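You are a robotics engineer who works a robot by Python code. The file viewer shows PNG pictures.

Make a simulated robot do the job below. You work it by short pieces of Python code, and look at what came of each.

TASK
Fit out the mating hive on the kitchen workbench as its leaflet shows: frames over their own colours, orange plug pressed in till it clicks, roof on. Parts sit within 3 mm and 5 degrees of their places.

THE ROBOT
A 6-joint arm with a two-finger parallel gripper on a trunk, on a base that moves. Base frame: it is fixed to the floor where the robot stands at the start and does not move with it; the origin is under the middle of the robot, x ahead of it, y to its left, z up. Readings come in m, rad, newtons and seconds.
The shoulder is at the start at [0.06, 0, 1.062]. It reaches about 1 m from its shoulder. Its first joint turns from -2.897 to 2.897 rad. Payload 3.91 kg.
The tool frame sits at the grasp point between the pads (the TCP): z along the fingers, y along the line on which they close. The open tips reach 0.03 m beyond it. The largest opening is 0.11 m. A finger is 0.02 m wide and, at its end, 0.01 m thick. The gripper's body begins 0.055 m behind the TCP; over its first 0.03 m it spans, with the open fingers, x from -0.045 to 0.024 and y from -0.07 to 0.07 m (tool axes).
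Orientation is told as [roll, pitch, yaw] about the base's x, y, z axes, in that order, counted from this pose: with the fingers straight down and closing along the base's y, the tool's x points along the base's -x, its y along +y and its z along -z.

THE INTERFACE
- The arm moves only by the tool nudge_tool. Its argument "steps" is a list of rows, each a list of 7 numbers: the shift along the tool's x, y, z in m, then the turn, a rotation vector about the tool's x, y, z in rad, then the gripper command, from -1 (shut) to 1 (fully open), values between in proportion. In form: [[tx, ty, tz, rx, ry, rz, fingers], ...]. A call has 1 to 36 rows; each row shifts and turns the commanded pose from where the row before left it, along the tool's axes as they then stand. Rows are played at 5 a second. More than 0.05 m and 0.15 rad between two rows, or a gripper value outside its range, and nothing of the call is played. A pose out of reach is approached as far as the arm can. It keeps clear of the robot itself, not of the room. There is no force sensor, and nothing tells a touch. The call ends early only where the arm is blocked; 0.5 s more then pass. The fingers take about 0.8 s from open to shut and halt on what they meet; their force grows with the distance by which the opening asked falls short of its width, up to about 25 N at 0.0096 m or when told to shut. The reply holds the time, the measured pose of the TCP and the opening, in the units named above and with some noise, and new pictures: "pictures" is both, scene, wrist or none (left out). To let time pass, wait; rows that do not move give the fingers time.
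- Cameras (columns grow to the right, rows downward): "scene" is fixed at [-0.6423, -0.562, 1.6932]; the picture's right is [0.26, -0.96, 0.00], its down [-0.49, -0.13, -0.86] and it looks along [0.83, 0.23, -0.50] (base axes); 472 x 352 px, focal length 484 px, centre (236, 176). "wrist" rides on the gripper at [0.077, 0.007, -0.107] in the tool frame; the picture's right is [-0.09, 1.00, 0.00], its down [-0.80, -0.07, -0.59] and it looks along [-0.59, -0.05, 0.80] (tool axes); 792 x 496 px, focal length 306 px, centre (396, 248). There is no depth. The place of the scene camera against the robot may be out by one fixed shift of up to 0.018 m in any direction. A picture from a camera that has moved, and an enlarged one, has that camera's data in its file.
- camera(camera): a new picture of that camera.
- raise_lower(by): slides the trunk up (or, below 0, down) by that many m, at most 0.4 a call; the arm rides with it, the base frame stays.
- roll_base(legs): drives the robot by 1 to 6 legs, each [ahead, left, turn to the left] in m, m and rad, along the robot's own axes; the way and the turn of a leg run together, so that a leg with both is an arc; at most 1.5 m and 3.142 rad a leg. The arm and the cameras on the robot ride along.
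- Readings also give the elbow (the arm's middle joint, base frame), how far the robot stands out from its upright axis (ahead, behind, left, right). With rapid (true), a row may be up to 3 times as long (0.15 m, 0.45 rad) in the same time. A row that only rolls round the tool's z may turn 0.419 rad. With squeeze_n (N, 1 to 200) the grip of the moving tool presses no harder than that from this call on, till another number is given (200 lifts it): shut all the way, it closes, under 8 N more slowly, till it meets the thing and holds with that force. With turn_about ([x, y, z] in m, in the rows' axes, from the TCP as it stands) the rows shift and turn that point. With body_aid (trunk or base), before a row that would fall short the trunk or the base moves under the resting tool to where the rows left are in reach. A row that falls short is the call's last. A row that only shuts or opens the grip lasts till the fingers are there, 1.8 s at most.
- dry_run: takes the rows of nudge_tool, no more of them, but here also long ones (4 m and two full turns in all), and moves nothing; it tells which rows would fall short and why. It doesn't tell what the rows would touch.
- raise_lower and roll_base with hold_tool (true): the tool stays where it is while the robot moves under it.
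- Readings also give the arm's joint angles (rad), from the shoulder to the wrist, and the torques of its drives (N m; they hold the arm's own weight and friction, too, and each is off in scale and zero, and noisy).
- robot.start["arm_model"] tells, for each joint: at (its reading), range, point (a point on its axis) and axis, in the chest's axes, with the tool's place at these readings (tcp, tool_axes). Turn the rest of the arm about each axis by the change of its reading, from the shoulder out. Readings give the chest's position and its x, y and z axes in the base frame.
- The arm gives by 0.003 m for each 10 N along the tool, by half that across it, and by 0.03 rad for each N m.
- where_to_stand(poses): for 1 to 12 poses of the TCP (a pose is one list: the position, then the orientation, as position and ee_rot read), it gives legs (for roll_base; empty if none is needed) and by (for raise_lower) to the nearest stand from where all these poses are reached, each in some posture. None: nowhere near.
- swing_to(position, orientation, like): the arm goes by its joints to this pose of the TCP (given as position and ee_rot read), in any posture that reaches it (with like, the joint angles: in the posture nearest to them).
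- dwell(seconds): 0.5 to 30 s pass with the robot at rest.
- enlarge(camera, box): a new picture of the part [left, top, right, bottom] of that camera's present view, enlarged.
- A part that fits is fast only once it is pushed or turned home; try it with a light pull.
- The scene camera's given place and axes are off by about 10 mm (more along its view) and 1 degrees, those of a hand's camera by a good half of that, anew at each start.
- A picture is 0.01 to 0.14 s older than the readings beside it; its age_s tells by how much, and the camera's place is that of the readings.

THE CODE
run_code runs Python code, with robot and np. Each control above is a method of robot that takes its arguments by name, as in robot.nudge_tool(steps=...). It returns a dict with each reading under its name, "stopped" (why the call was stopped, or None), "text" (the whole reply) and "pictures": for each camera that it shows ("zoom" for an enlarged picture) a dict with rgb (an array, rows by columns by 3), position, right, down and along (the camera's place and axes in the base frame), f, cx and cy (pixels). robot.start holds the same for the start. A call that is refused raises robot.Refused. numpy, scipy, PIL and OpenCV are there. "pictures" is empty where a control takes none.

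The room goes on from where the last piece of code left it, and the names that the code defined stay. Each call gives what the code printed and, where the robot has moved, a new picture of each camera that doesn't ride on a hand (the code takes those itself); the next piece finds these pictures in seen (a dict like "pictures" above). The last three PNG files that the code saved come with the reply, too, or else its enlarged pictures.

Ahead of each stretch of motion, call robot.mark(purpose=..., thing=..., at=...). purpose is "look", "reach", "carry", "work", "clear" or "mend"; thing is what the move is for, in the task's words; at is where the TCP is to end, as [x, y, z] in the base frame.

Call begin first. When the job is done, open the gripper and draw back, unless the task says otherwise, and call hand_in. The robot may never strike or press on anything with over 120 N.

Request:
begin()

```text
The code runs in /workdir/runs/start0.
time: 0.0
position: [0.3843, 0.0532, 1.2528]
ee_rot: [-0.001, 0.001, -0.001]
gripper_width: 0.1101
joint angles: [-0.361, 0.024, 0.0, 1.508, 0.0, 1.611, 0.361]
joint torques: [0.2, -6.38, -0.03, -8.52, -0.94, 0.06, -0.01]
elbow: [0.0222, -0.0137, 1.4919]
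trunk travel left (down, up): [-0.477, 0.063]
robot x, y, heading: [-0.0005, -0.0009, -0.001]
stands out: [0.431, 0.28, 0.28, 0.28]
chest position: [0.0003, 0.0009, 1.0615]
chest axes: [[1.0, 0.0, -0.0001], [0.0, 1.0, -0.0001], [0.0001, 0.0001, 1.0]]
at 0 s; pictures: scene
```

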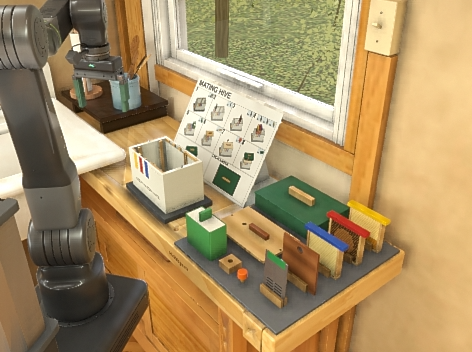

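```python
from PIL import Image
import json
print(robot.start.keys())
print(robot.start['arm_model'])
print({k:v for k,v in robot.start['pictures']['scene'].items() if k!='rgb'})
def save(p,name,scale=1):
    im=Image.fromarray(np.asarray(p['rgb']).astype(np.uint8))
    if scale!=1: im=im.resize((int(im.width*scale),int(im.height*scale)),Image.LANCZOS)
    im.save(name)
r=robot.enlarge(camera='scene',box=[170,70,290,210]); z1=r['pictures']['zoom']; save(z1,'z1.png'); print(z1['rgb'].shape, r['text'])
r=robot.enlarge(camera='scene',box=[115,125,225,225]); z2=r['pictures']['zoom']; save(z2,'z2.png')
r=robot.camera(camera='wrist'); w0=r['pictures']['wrist']; save(w0,'w0.png')
print({k:v for k,v in w0.items() if k!='rgb'})
```

```text
dict_keys(['stopped', 'text', 'time', 'position', 'ee_rot', 'gripper_width', 'joint angles', 'joint torques', 'elbow', 'trunk travel left (down, up)', 'robot x, y, heading', 'stands out', 'chest position', 'chest axes', 'pictures', 'arm_model'])
{'at': [-0.36111, 0.02356, 0.0, 1.50762, 0.0, 1.61042, 0.36111], 'range': [[-2.86234, 2.86234], [-1.46608, 2.05949], [0.0, 0.0], [0.03491, 2.6529], [-2.86234, 2.86234], [-2.00713, 2.00713], [-3.00197, 3.00197]], 'point': [[0.0599, -0.0001, -0.1799], [0.0599, -0.0001, 0.0001], [0.0627, 0.0009, 0.1291], [0.0226, -0.0143, 0.4312], [0.1321, 0.0271, 0.3858], [0.3839, 0.0526, 0.3955], [0.384, 0.0526, 0.3255]], 'axis': [[0.0001, 0.0001, -1.0], [-0.3533, 0.9355, 0.0001], [0.0, 0.0, 0.0], [-0.3533, 0.9355, 0.0001], [0.9348, 0.353, 0.0396], [-0.3533, 0.9355, 0.0], [0.0001, 0.0, -1.0]], 'slides': [False, False, False, False, False, False, False], 'tcp': [0.384, 0.0526, 0.1905], 'tool_axes': [[-1.0, 0.0, -0.0001], [0.0, 1.0, 0.0], [0.0001, 0.0, -1.0]]}
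{'position': array([-0.6423, -0.562 ,  1.6932]), 'right': array([ 0.2634, -0.9647,  0.    ]), 'down': array([-0.4857, -0.1326, -0.864 ]), 'along': array([ 0.8335,  0.2276, -0.5035]), 'f': 483.6, 'cx': 236.0, 'cy': 176.0, 'age_s': 0.097}
(352, 472, 3) 2.51 times; it has an f, cx and cy of its own
{'position': array([0.3068, 0.0596, 1.3584]), 'right': array([ 8.820e-02,  9.961e-01, -3.000e-04]), 'down': array([ 0.8006, -0.0706,  0.595 ]), 'along': array([ 0.5927, -0.0528, -0.8037]), 'f': 305.5, 'cx': 396.0, 'cy': 248.0, 'age_s': 0.032}
at 0 s; pictures: z1.png, z2.png, w0.png
```

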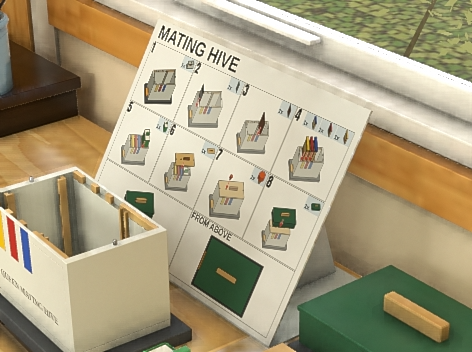

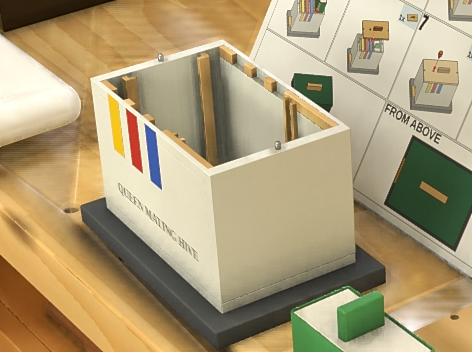

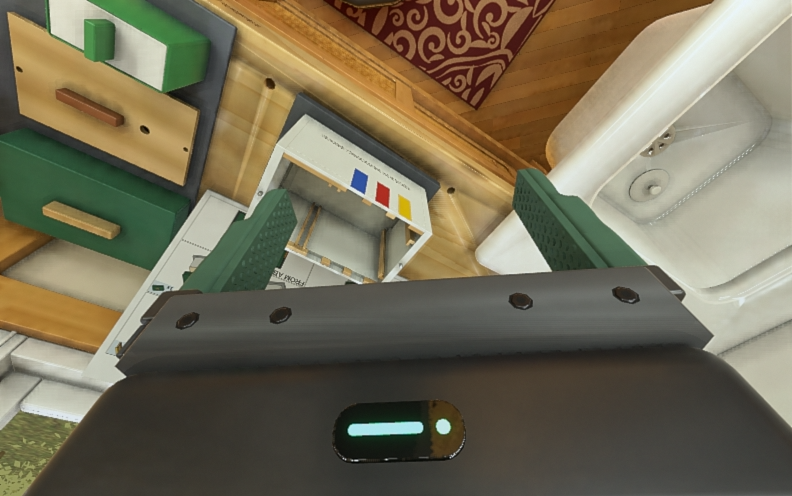

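```python
def zoom(cam,box,name,scale=2):
    r=robot.enlarge(camera=cam,box=box); p=r['pictures']['zoom']; save(p,name,scale); return p
a=zoom('scene',[180,75,240,120],'a.png',2.5)
b=zoom('scene',[222,88,282,133],'b.png',2.5)
c=zoom('scene',[172,105,232,150],'c.png',2.5)
```

```text
at 0 s; pictures: a.png, b.png, c.png
```

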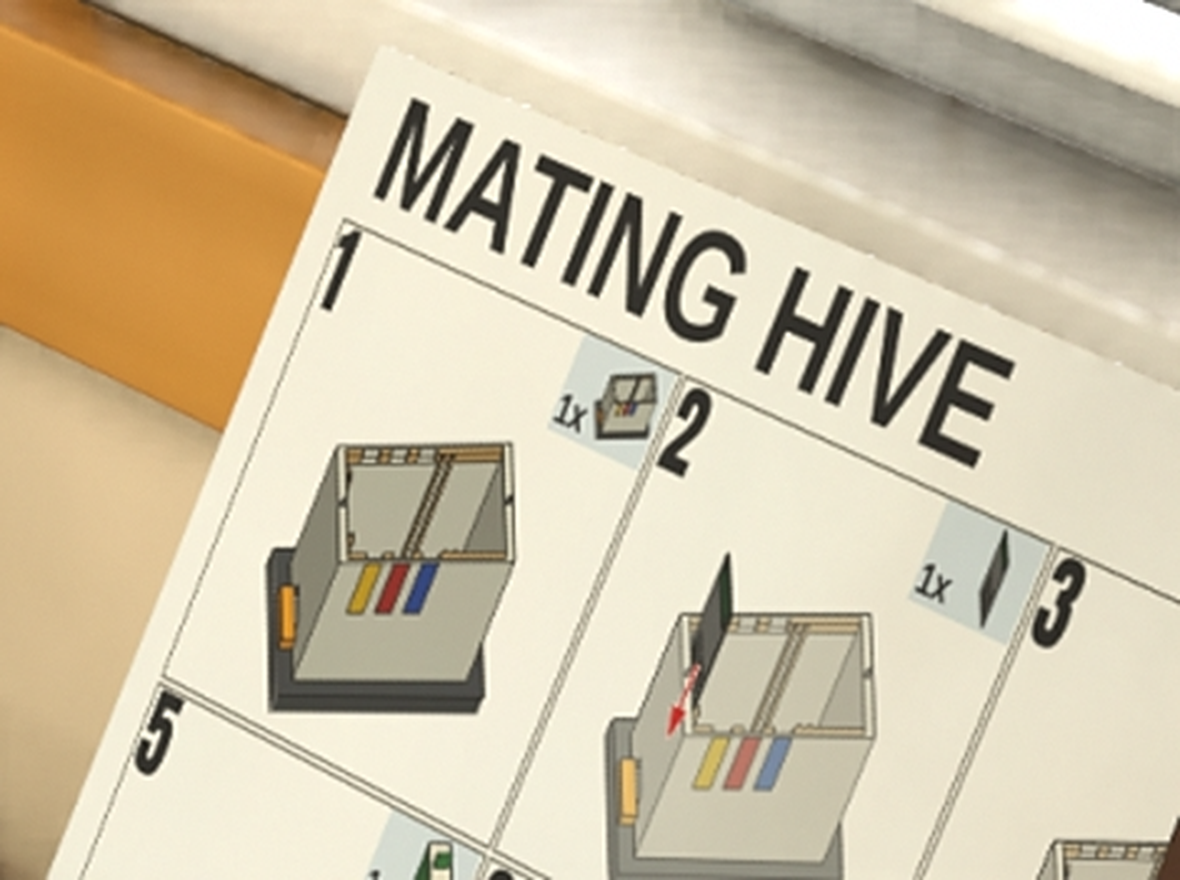

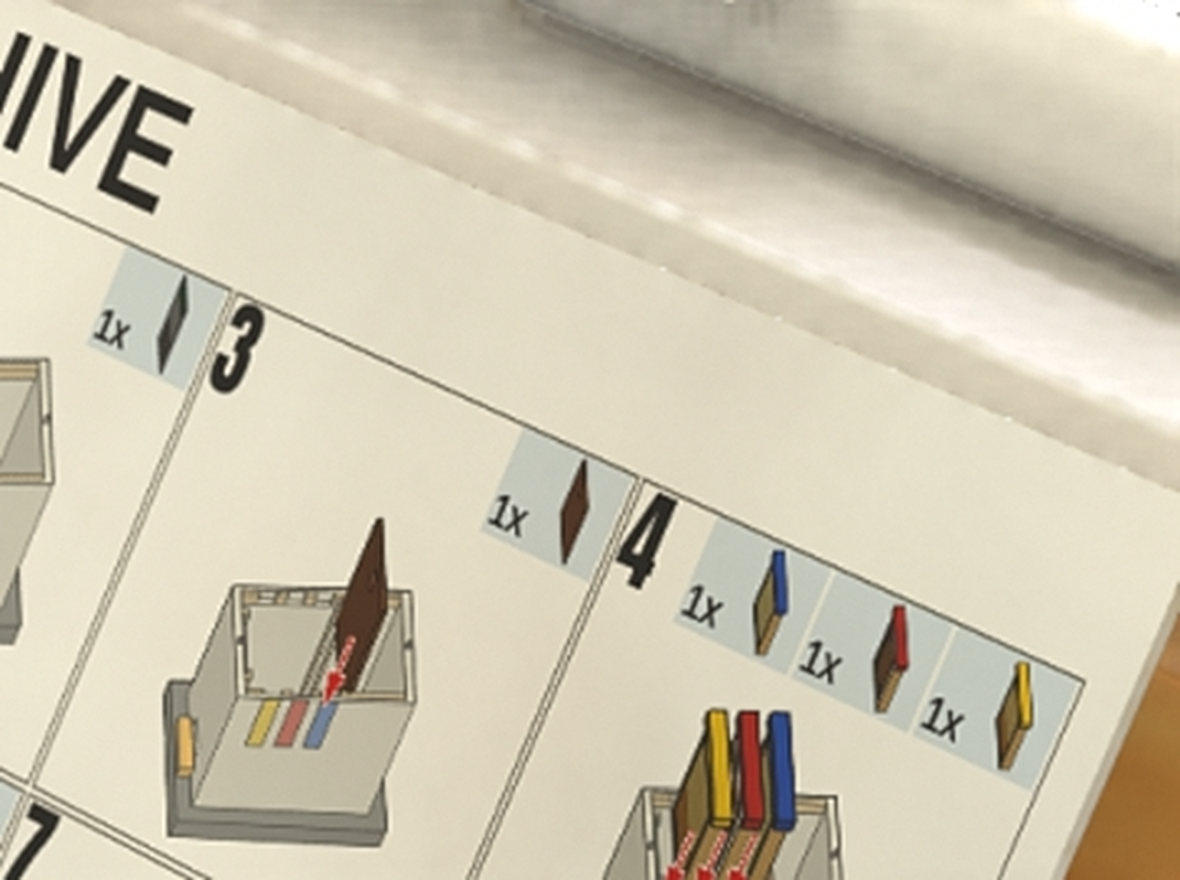

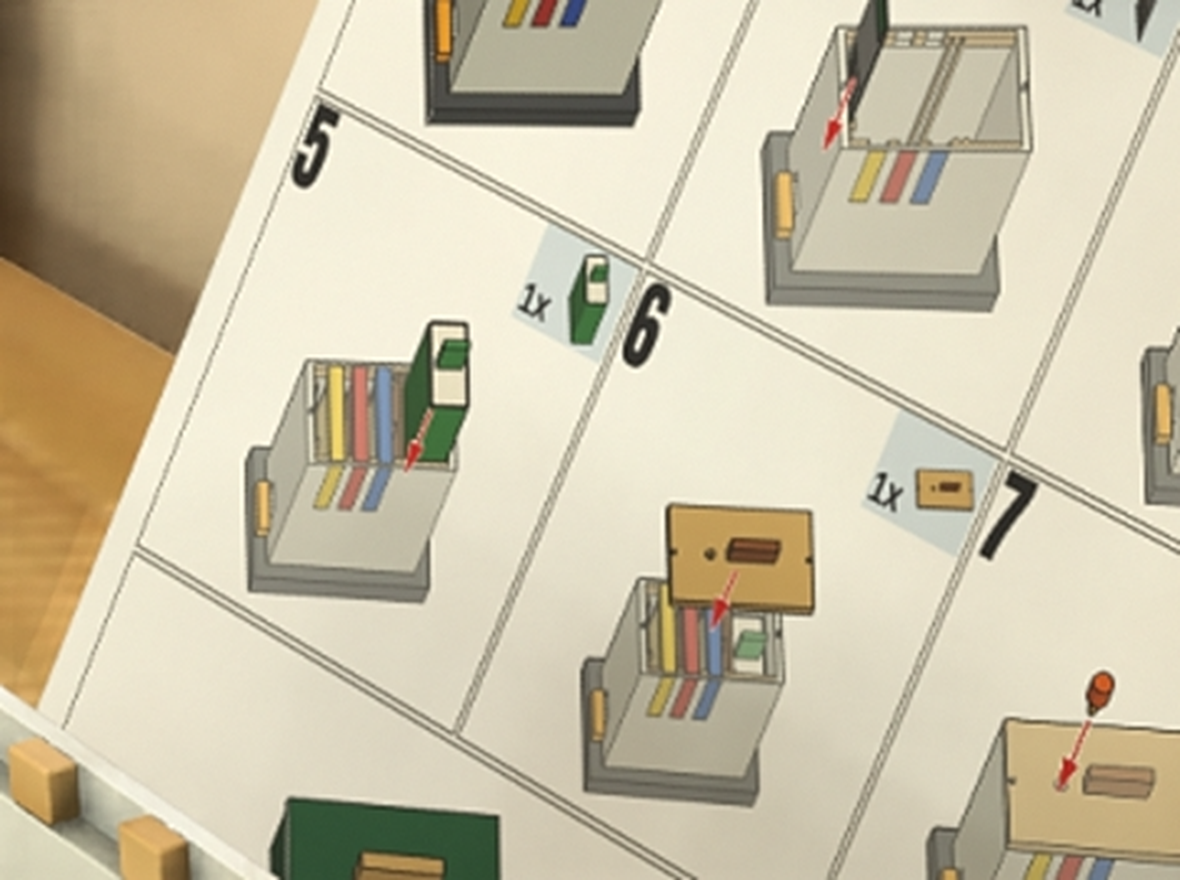

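```python
a=zoom('scene',[208,122,268,167],'a.png',2.5)
b=zoom('scene',[170,190,310,310],'b.png',2.5)
c=zoom('scene',[250,165,410,310],'c.png',2.5)
```

```text
at 0 s; pictures: a.png, b.png, c.png
```

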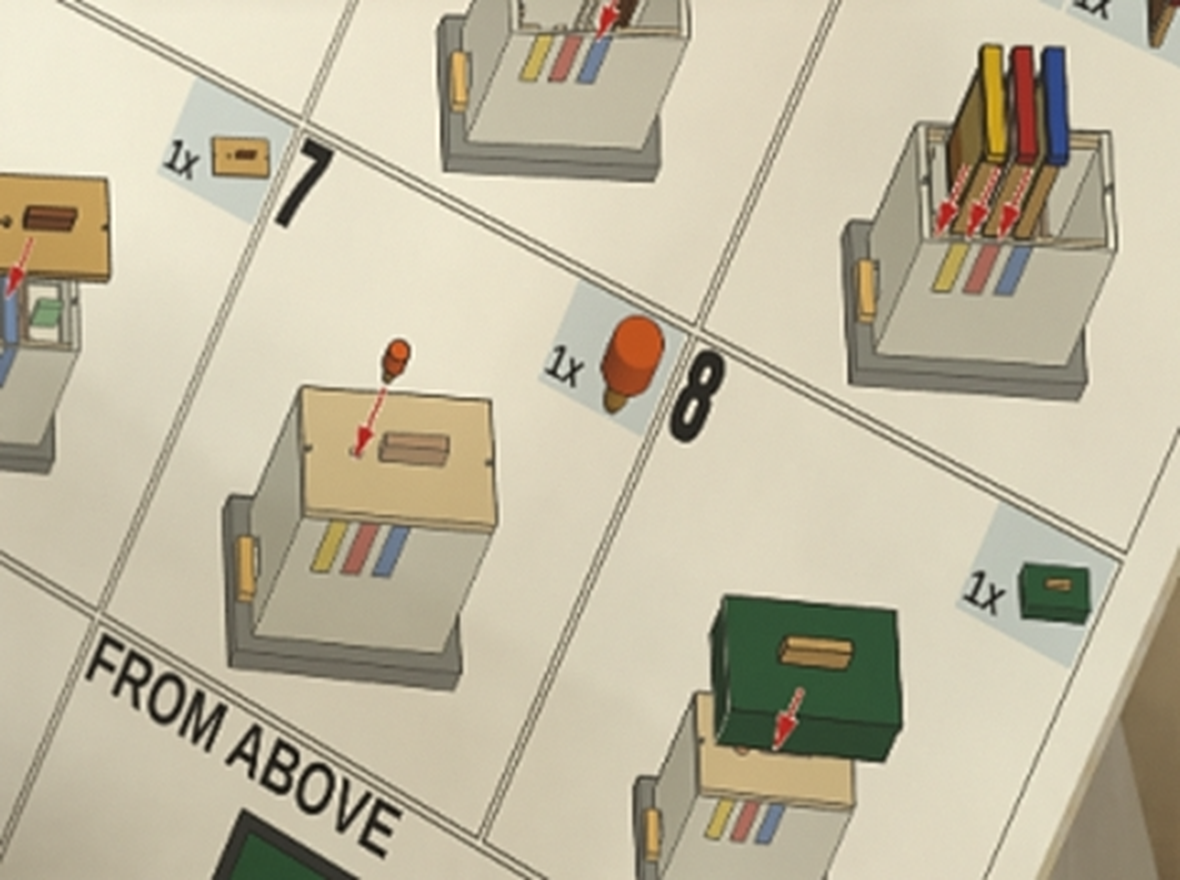

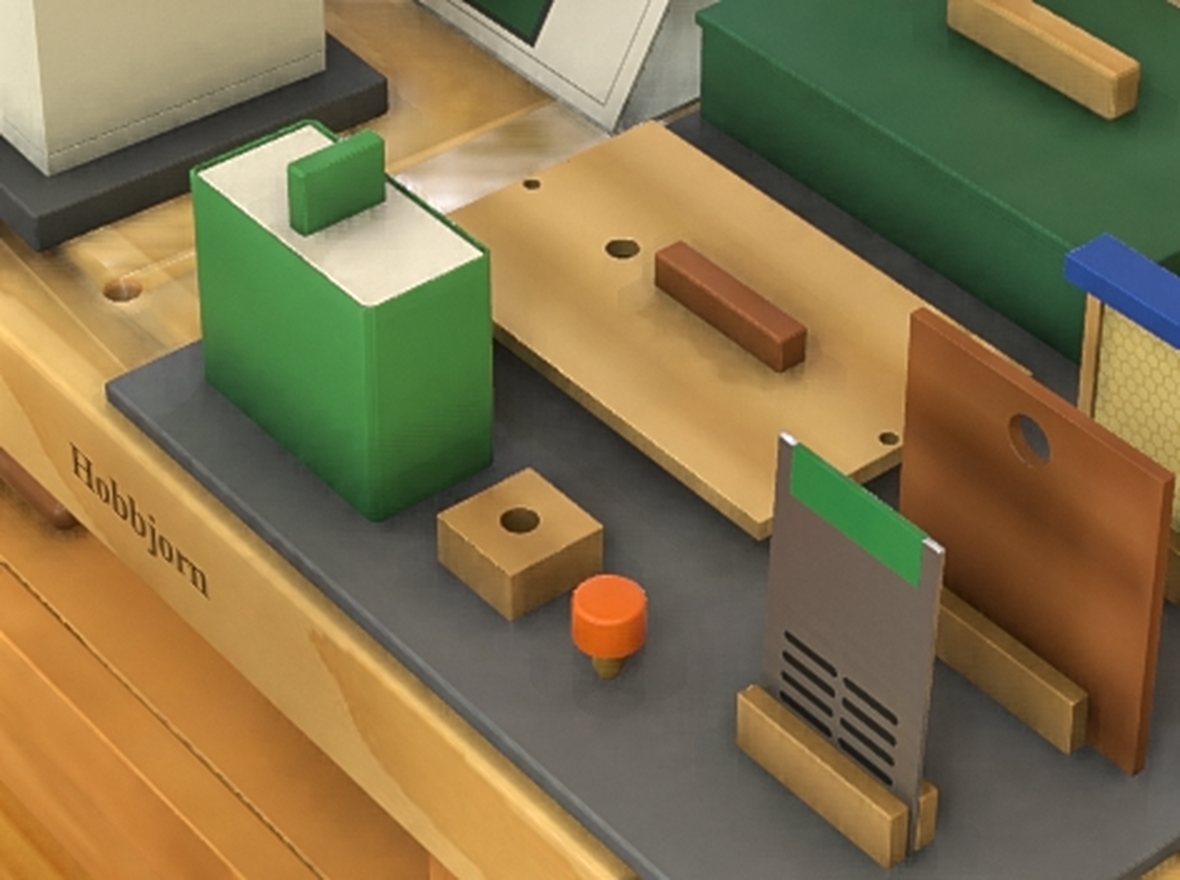

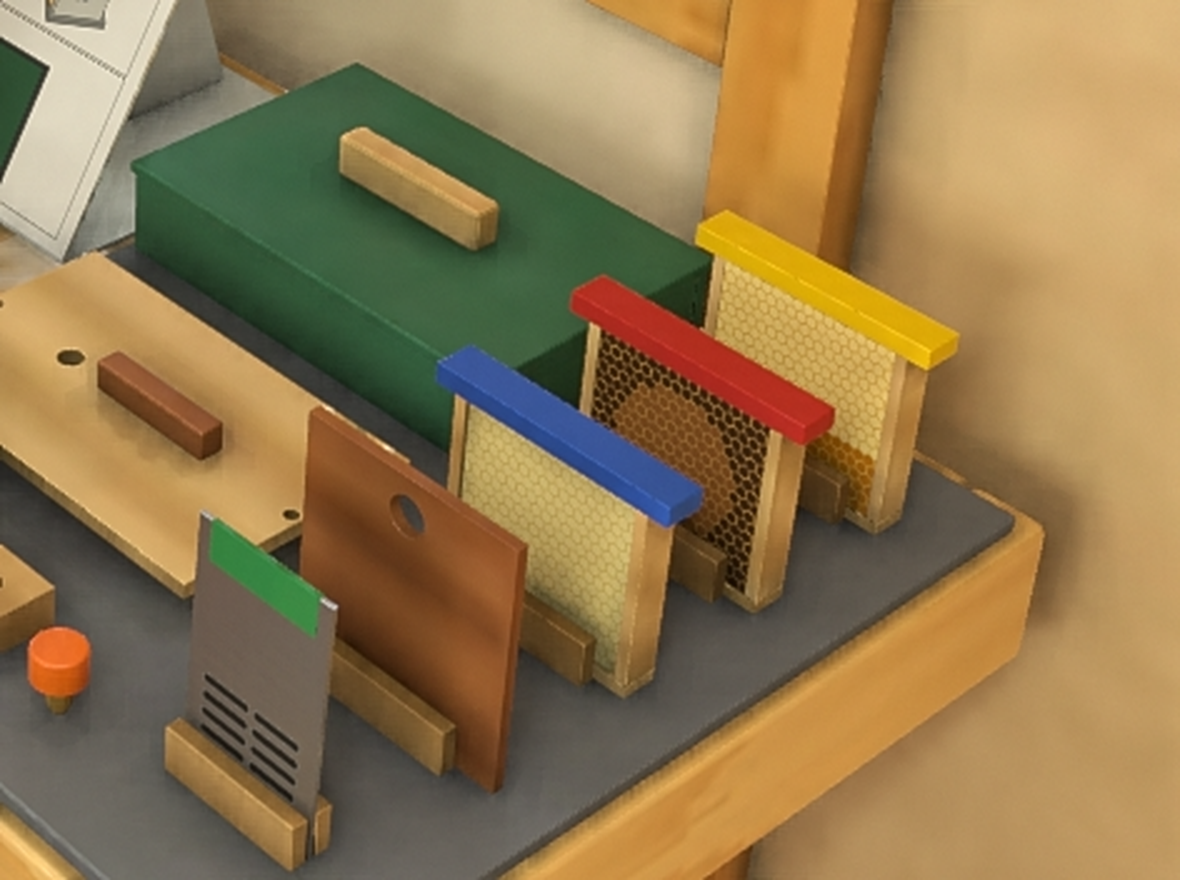

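```python
S_hive=zoom('scene',[120,128,220,228],'a.png',2.5)
W_hive=zoom('wrist',[240,90,450,300],'b.png',2)
W_parts=zoom('wrist',[0,0,260,290],'c.png',2)
for p in (S_hive,W_hive,W_parts): print({k:v for k,v in p.items() if k!='rgb'}, p['rgb'].shape)
```

```text
{'position': array([-0.6423, -0.562 ,  1.6932]), 'right': array([ 0.2634, -0.9647,  0.    ]), 'down': array([-0.4857, -0.1326, -0.864 ]), 'along': array([ 0.8335,  0.2276, -0.5035]), 'f': 1702.1, 'cx': 468.3, 'cy': 169.0, 'age_s': 0.097} (352, 472, 3)
{'position': array([0.3068, 0.0596, 1.3584]), 'right': array([ 8.820e-02,  9.961e-01, -3.000e-04]), 'down': array([ 0.8006, -0.0706,  0.595 ]), 'along': array([ 0.5927, -0.0528, -0.8037]), 'f': 721.7, 'cx': 516.5, 'cy': 373.2, 'age_s': 0.032} (496, 792, 3)
{'position': array([0.3068, 0.0596, 1.3584]), 'right': array([ 8.820e-02,  9.961e-01, -3.000e-04]), 'down': array([ 0.8006, -0.0706,  0.595 ]), 'along': array([ 0.5927, -0.0528, -0.8037]), 'f': 522.6, 'cx': 677.3, 'cy': 424.2, 'age_s': 0.032} (496, 792, 3)
at 0 s; pictures: a.png, b.png, c.png
```

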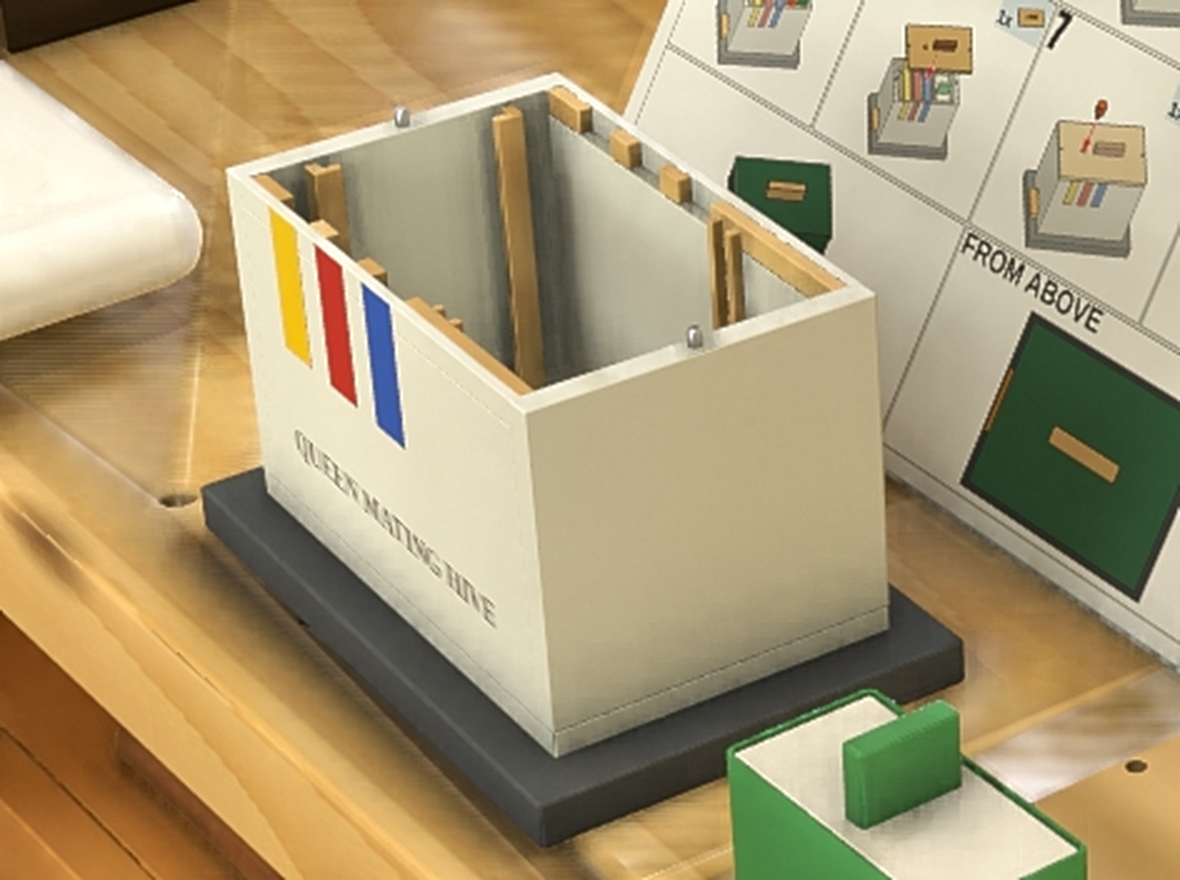

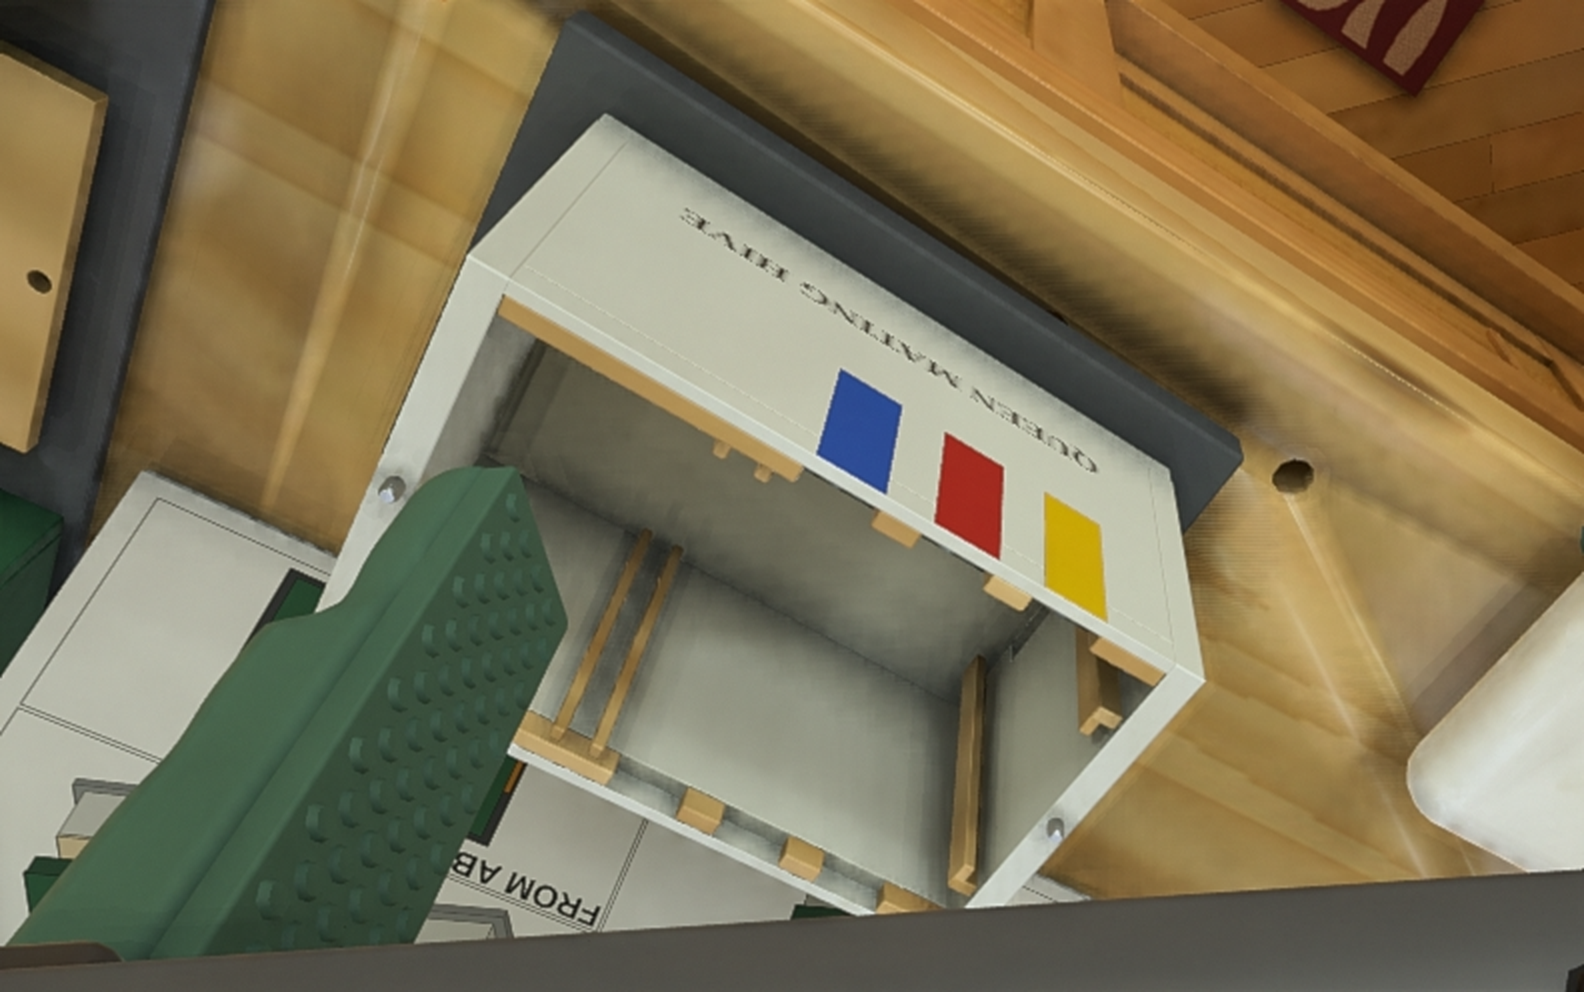

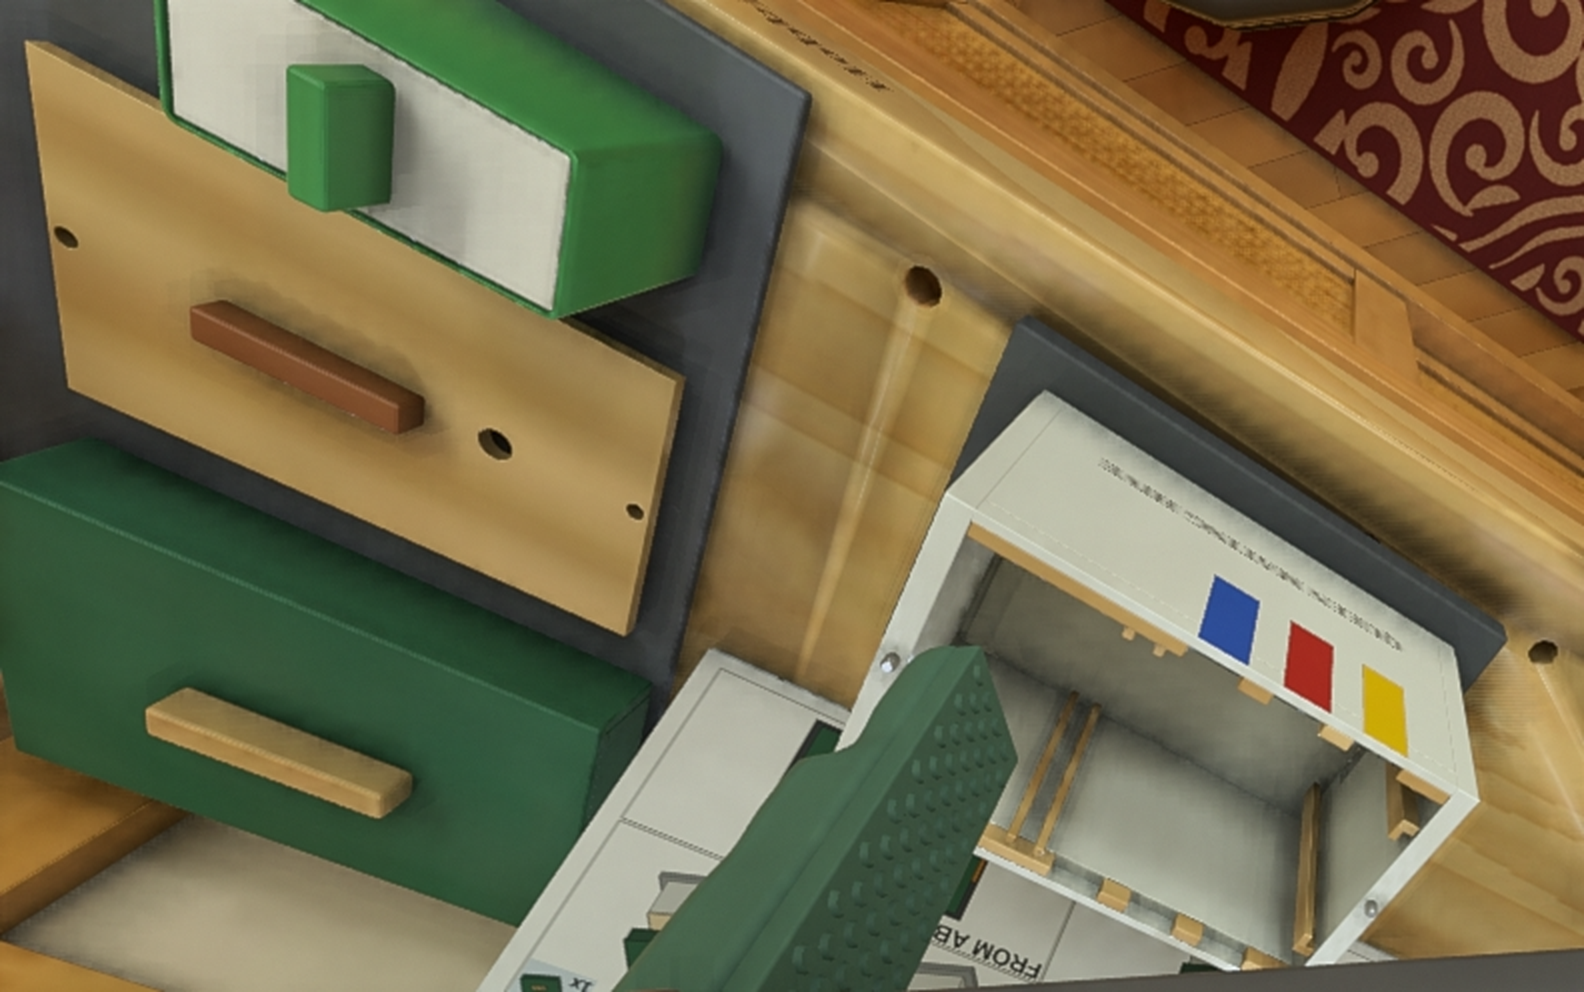

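```python
np.set_printoptions(precision=4,suppress=True,linewidth=150)
def ray(p,u,v,s=1):
    u=u/s; v=v/s
    d=np.array(p['along'])+np.array(p['right'])*(u-p['cx'])/p['f']+np.array(p['down'])*(v-p['cy'])/p['f']
    return np.array(p['position']),d/np.linalg.norm(d)
def tri(rays):
    A=np.zeros((3,3));b=np.zeros(3)
    for o,d in rays:
        M=np.eye(3)-np.outer(d,d);A+=M;b+=M@o
    x=np.linalg.solve(A,b)
    res=[np.linalg.norm((np.eye(3)-np.outer(d,d))@(x-o)) for o,d in rays]
    return x,np.array(res)
def onz(p,u,v,z,s=1):
    o,d=ray(p,u,v,s); return o+d*(z-o[2])/d[2]
def proj(p,X,s=1):
    X=np.asarray(X)-np.array(p['position'])
    z=X@np.array(p['along'])
    return np.stack([(X@np.array(p['right']))/z*p['f']+p['cx'],(X@np.array(p['down']))/z*p['f']+p['cy']],-1)*s
pts={'FLt':((228,170),(1204,680)),'FRt':((526,411),(469,257)),'FRb':((556,757),(606,113)),'FLb':((268,495),(1169,469)),'pinL':((402,113),(1055,830)),'pinR':((695,331),(388,491)),'baseFR':((541,805),(577,16)),'baseFL':((203,488),(1242,456)),'dog':((178,500),(1293,476))}
for k,(a,b) in pts.items():
    print(k,*tri([ray(S_hive,*a,2.5),ray(W_hive,*b,2)]))
S_b=zoom('scene',[170,190,310,310],'b.png',2.5)
S_c=zoom('scene',[250,165,410,310],'c.png',2.5)
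pts={'cb hole':((622,248),(495,443)),'cb pinL':((531,184),(635,511)),'cb pinR':((889,438),(66,237)),'dog2':((122,289),(923,286)),'feed FL':((194,171),(574,153)),'feed BL':((315,121),(556,318)),'feed BR':((489,251),(168,118)),'matFL':((107,384),(808,96)),'cbBL':((655,121),(628,634))}
for k,(a,b) in pts.items():
    print(k,*tri([ray(S_b,*a,2.5),ray(W_parts,*b,2)]))
```

```text
FLt [0.5229 0.0872 1.039 ] [0.0018 0.0018]
FRt [ 0.3977 -0.0731  1.038 ] [0.0006 0.0006]
FRb [ 0.3971 -0.0733  0.9094] [0.0007 0.0007]
FLb [0.5244 0.0879 0.9086] [0.002 0.002]
pinL [0.5668 0.0431 1.0451] [0.0008 0.0008]
pinR [ 0.4494 -0.1086  1.0433] [0.0001 0.0001]
baseFR [ 0.3726 -0.0767  0.907 ] [0.0008 0.0008]
baseFL [0.522  0.1123 0.9088] [0.0017 0.0017]
dog [0.5399 0.1329 0.8902] [0.0023 0.0023]
cb hole [ 0.3967 -0.3012  0.9177] [0.0009 0.0009]
cb pinL [ 0.4282 -0.2576  0.9178] [0.0004 0.0004]
cb pinR [ 0.3136 -0.4171  0.9171] [0.0013 0.0013]
dog2 [ 0.3587 -0.1172  0.8912] [0.0004 0.0004]
feed FL [ 0.3052 -0.1709  0.9902] [0.0003 0.0003]
feed BL [ 0.3469 -0.2008  0.9892] [0.0005 0.0005]
feed BR [ 0.2867 -0.2831  0.9903] [0.0002 0.0002]
matFL [ 0.2957 -0.1361  0.8973] [0. 0.]
cbBL [ 0.4838 -0.2917  0.9156] [0.0016 0.0016]
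at 0 s; pictures: b.png, c.png
```

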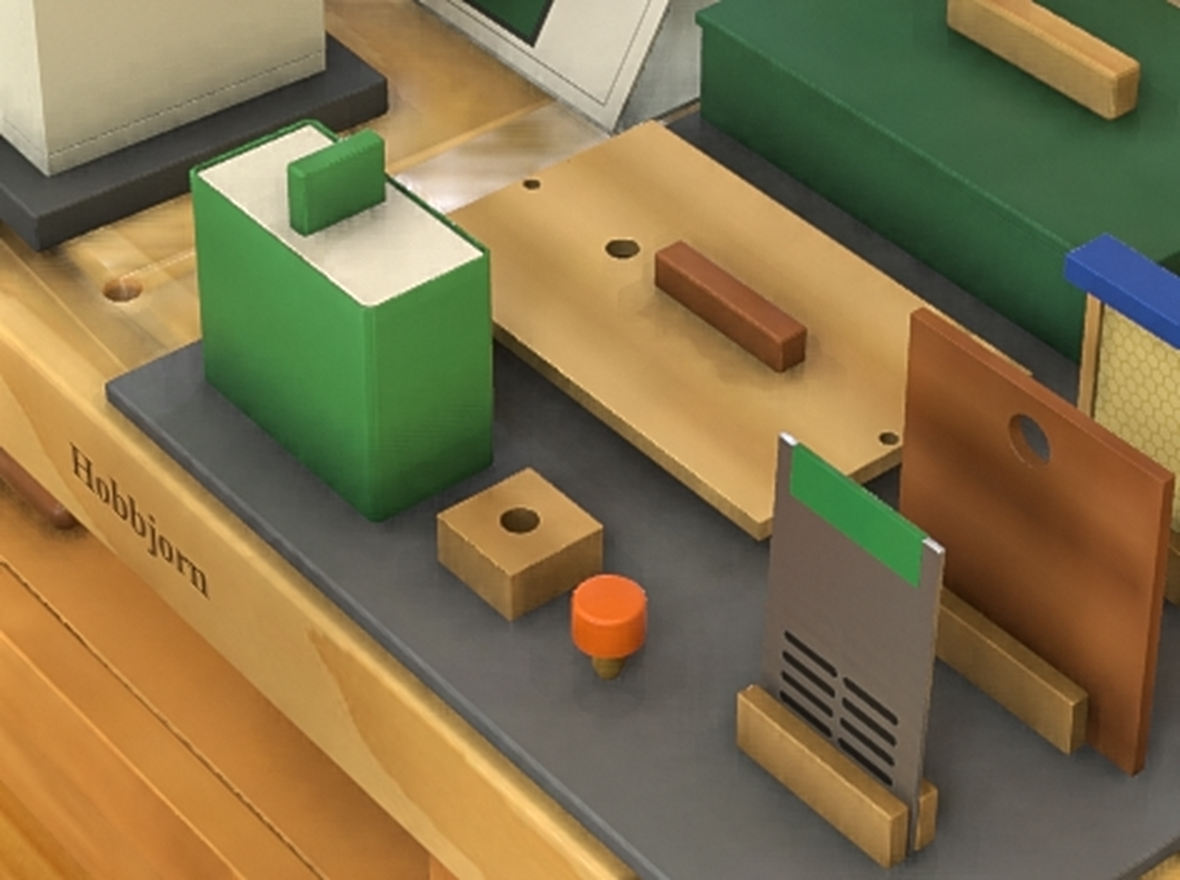

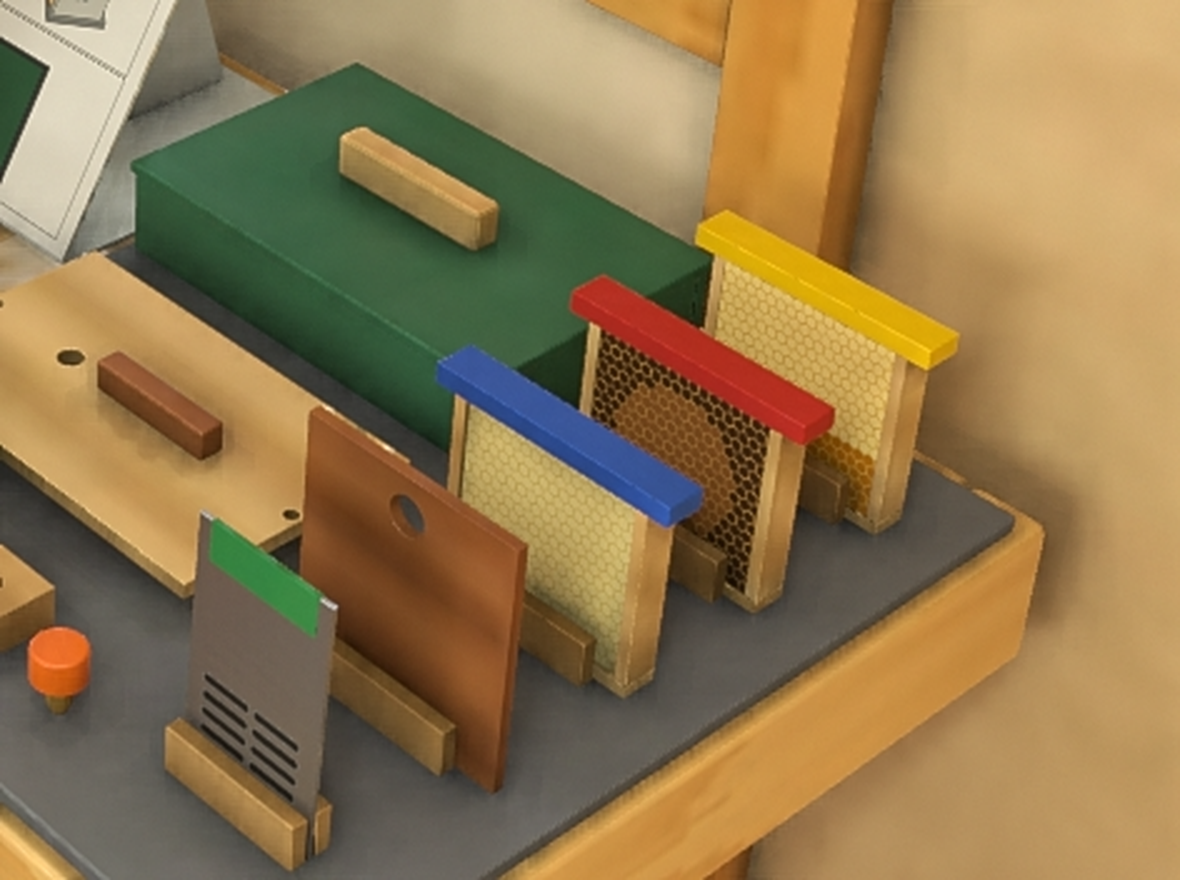

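```python
S_plug=zoom('scene',[212,245,262,290],'a.png',2.5)
S_ex=zoom('scene',[250,228,330,312],'b.png',2.5)
S_fr=zoom('scene',[300,195,400,285],'c.png',2.5)
for k,(u,v) in {'plug tip':(608,678),'block FR':(512,620),'block BR':(603,570),'block FL':(440,567),'ex holder FR':(893,867),'ex holder FL':(738,745),'div bot':(1135,773),'feedFRb':(377,521)}.items():
    print(k,onz(S_b,u,v,0.897,2.5))
for k,(u,v) in {'blue':(625,698),'red':(755,613),'yellow':(876,533),'matBR':(1014,520)}.items():
    print(k,onz(S_c,u,v,0.897,2.5))
```

```text
plug tip [ 0.1956 -0.349   0.897 ]
block FR [ 0.214  -0.3115  0.897 ]
block BR [ 0.2458 -0.3342  0.897 ]
block FL [ 0.2328 -0.2809  0.897 ]
ex holder FR [ 0.1384 -0.4534  0.897 ]
ex holder FL [ 0.1769 -0.3964  0.897 ]
div bot [ 0.1976 -0.5191  0.897 ]
feedFRb [ 0.2498 -0.2531  0.897 ]
blue [ 0.2625 -0.562   0.897 ]
red [ 0.3274 -0.6086  0.897 ]
yellow [ 0.393  -0.6552  0.897 ]
matBR [ 0.4174 -0.7117  0.897 ]
at 0 s; pictures: a.png, b.png, c.png
```

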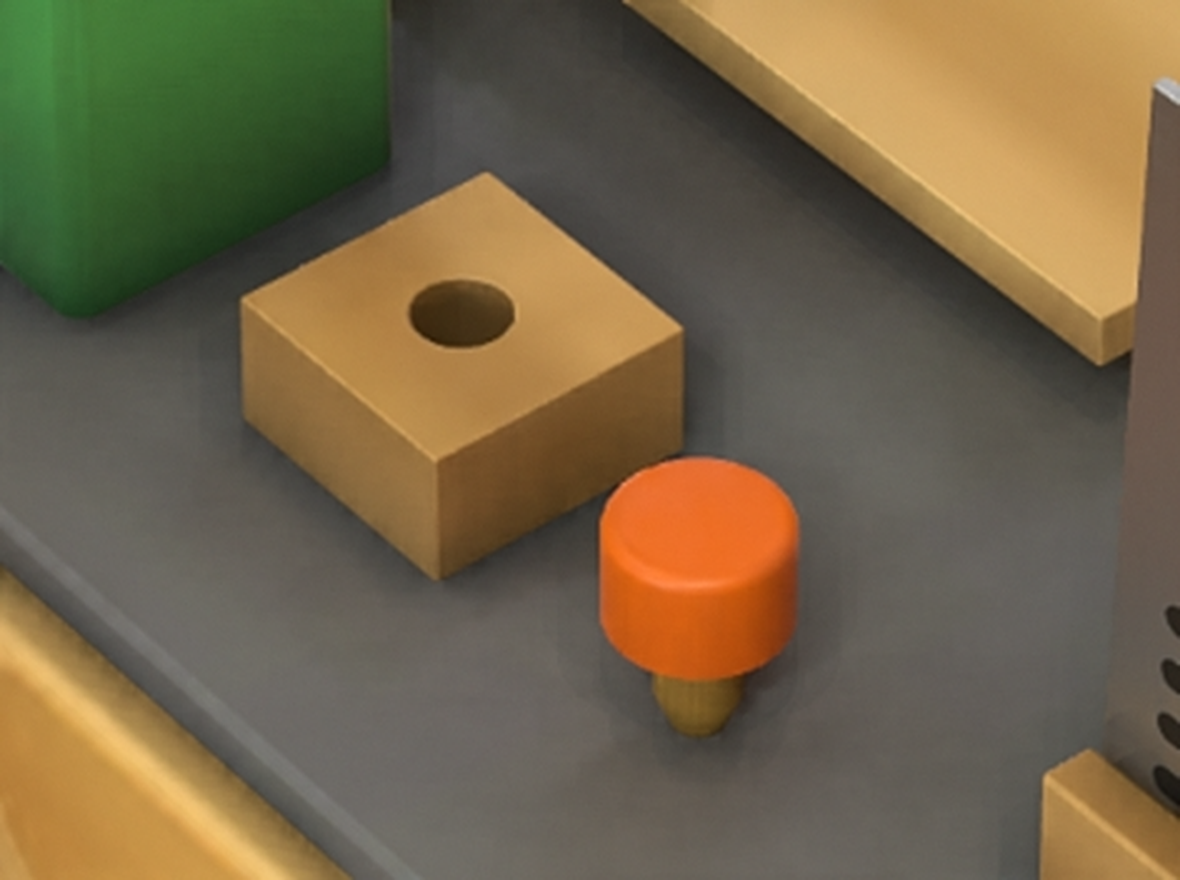

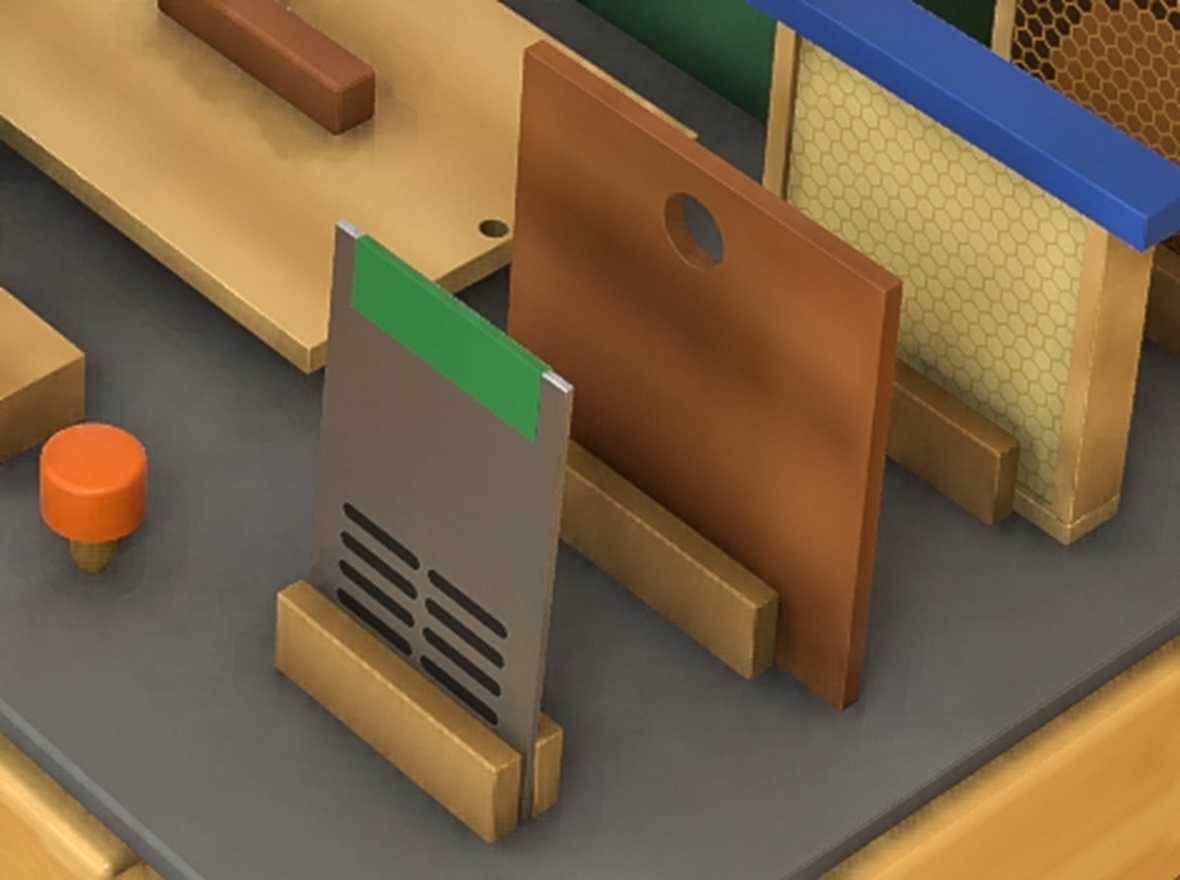

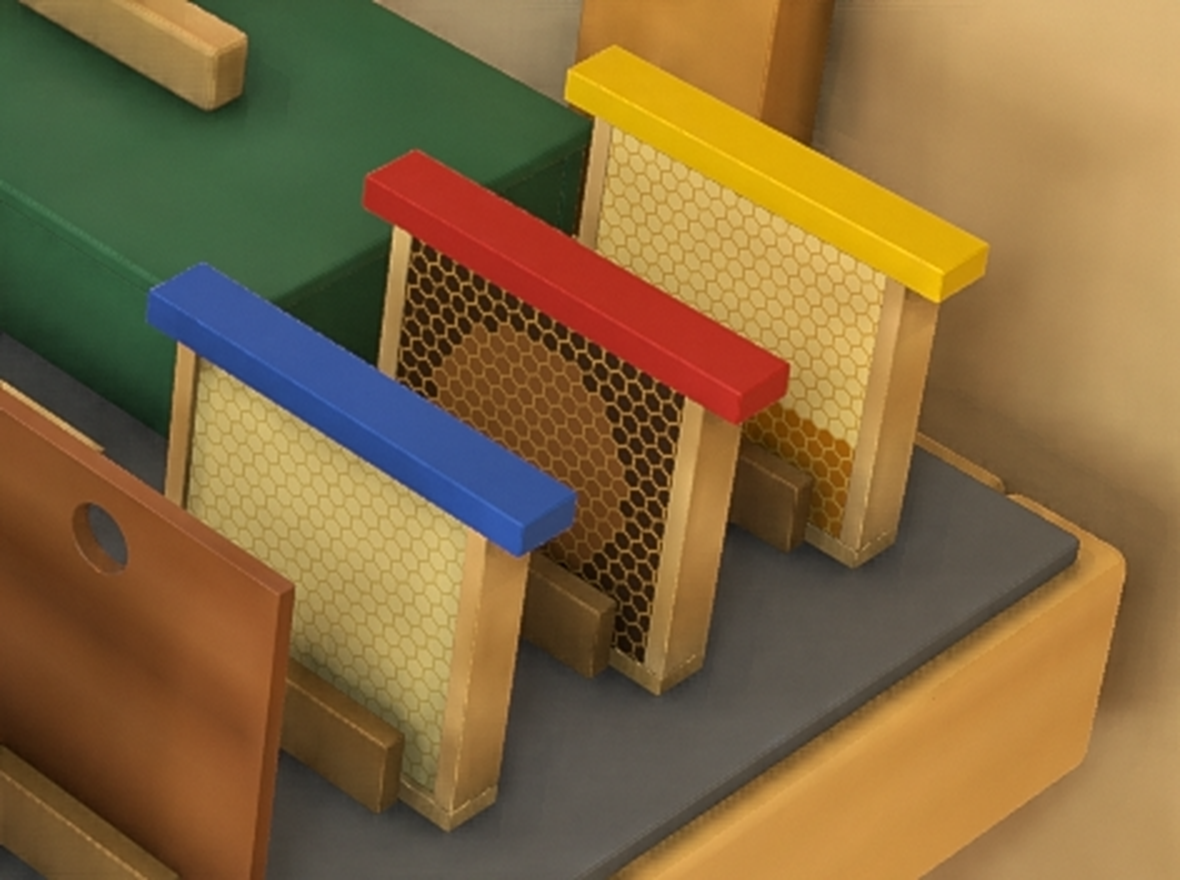

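```python
W0_fl=zoom('wrist',[230,170,330,250],'a.png',1.5)
W0_fr=zoom('wrist',[490,150,590,230],'b.png',1.5)
W0_rail=zoom('wrist',[350,195,450,290],'c.png',2)
def vert(p,base,u,v,s):
    o,d=ray(p,u,v,s); t=(np.array(base[:2])-o[:2])@d[:2]/(d[:2]@d[:2]); return o+t*d
b=onz(S_ex,526,820,0.897,2.5); t=vert(S_ex,b,568,393,2.5); print('ex',b,t,onz(S_ex,337,226,t[2],2.5),onz(S_ex,574,387,t[2],2.5))
b=onz(S_ex,843,711,0.897,2.5); t=vert(S_ex,b,888,292,2.5); print('div',b,t,onz(S_ex,525,48,t[2],2.5),onz(S_ex,902,283,t[2],2.5))
b=onz(S_fr,447,831,0.897,2.5); t=vert(S_fr,b,487,540,2.5); print('blue',b,t)
for z in (1.0,1.005,1.01): print(z,[onz(S_fr,*q,z,2.5) for q in [(150,292),(203,263),(576,495),(524,526)]])
```

```text
ex [ 0.1458 -0.4578  0.897 ] [ 0.1461 -0.4604  1.0156] [ 0.1857 -0.4042  1.0156] [ 0.1482 -0.4612  1.0156]
div [ 0.1961 -0.5189  0.897 ] [ 0.196  -0.5187  1.0145] [ 0.2588 -0.431   1.0145] [ 0.1997 -0.5212  1.0145]
blue [ 0.2623 -0.5611  0.897 ] [ 0.2623 -0.5611  0.9874]
1.0 [array([ 0.3222, -0.4722,  1.    ]), array([ 0.3379, -0.4832,  1.    ]), array([ 0.2684, -0.5798,  1.    ]), array([ 0.2536, -0.5689,  1.    ])]
1.005 [array([ 0.3152, -0.4729,  1.005 ]), array([ 0.3309, -0.4838,  1.005 ]), array([ 0.2618, -0.5796,  1.005 ]), array([ 0.2471, -0.5689,  1.005 ])]
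1.01 [array([ 0.3083, -0.4735,  1.01  ]), array([ 0.3238, -0.4844,  1.01  ]), array([ 0.2552, -0.5795,  1.01  ]), array([ 0.2407, -0.5688,  1.01  ])]
at 0 s; pictures: a.png, b.png, c.png
```

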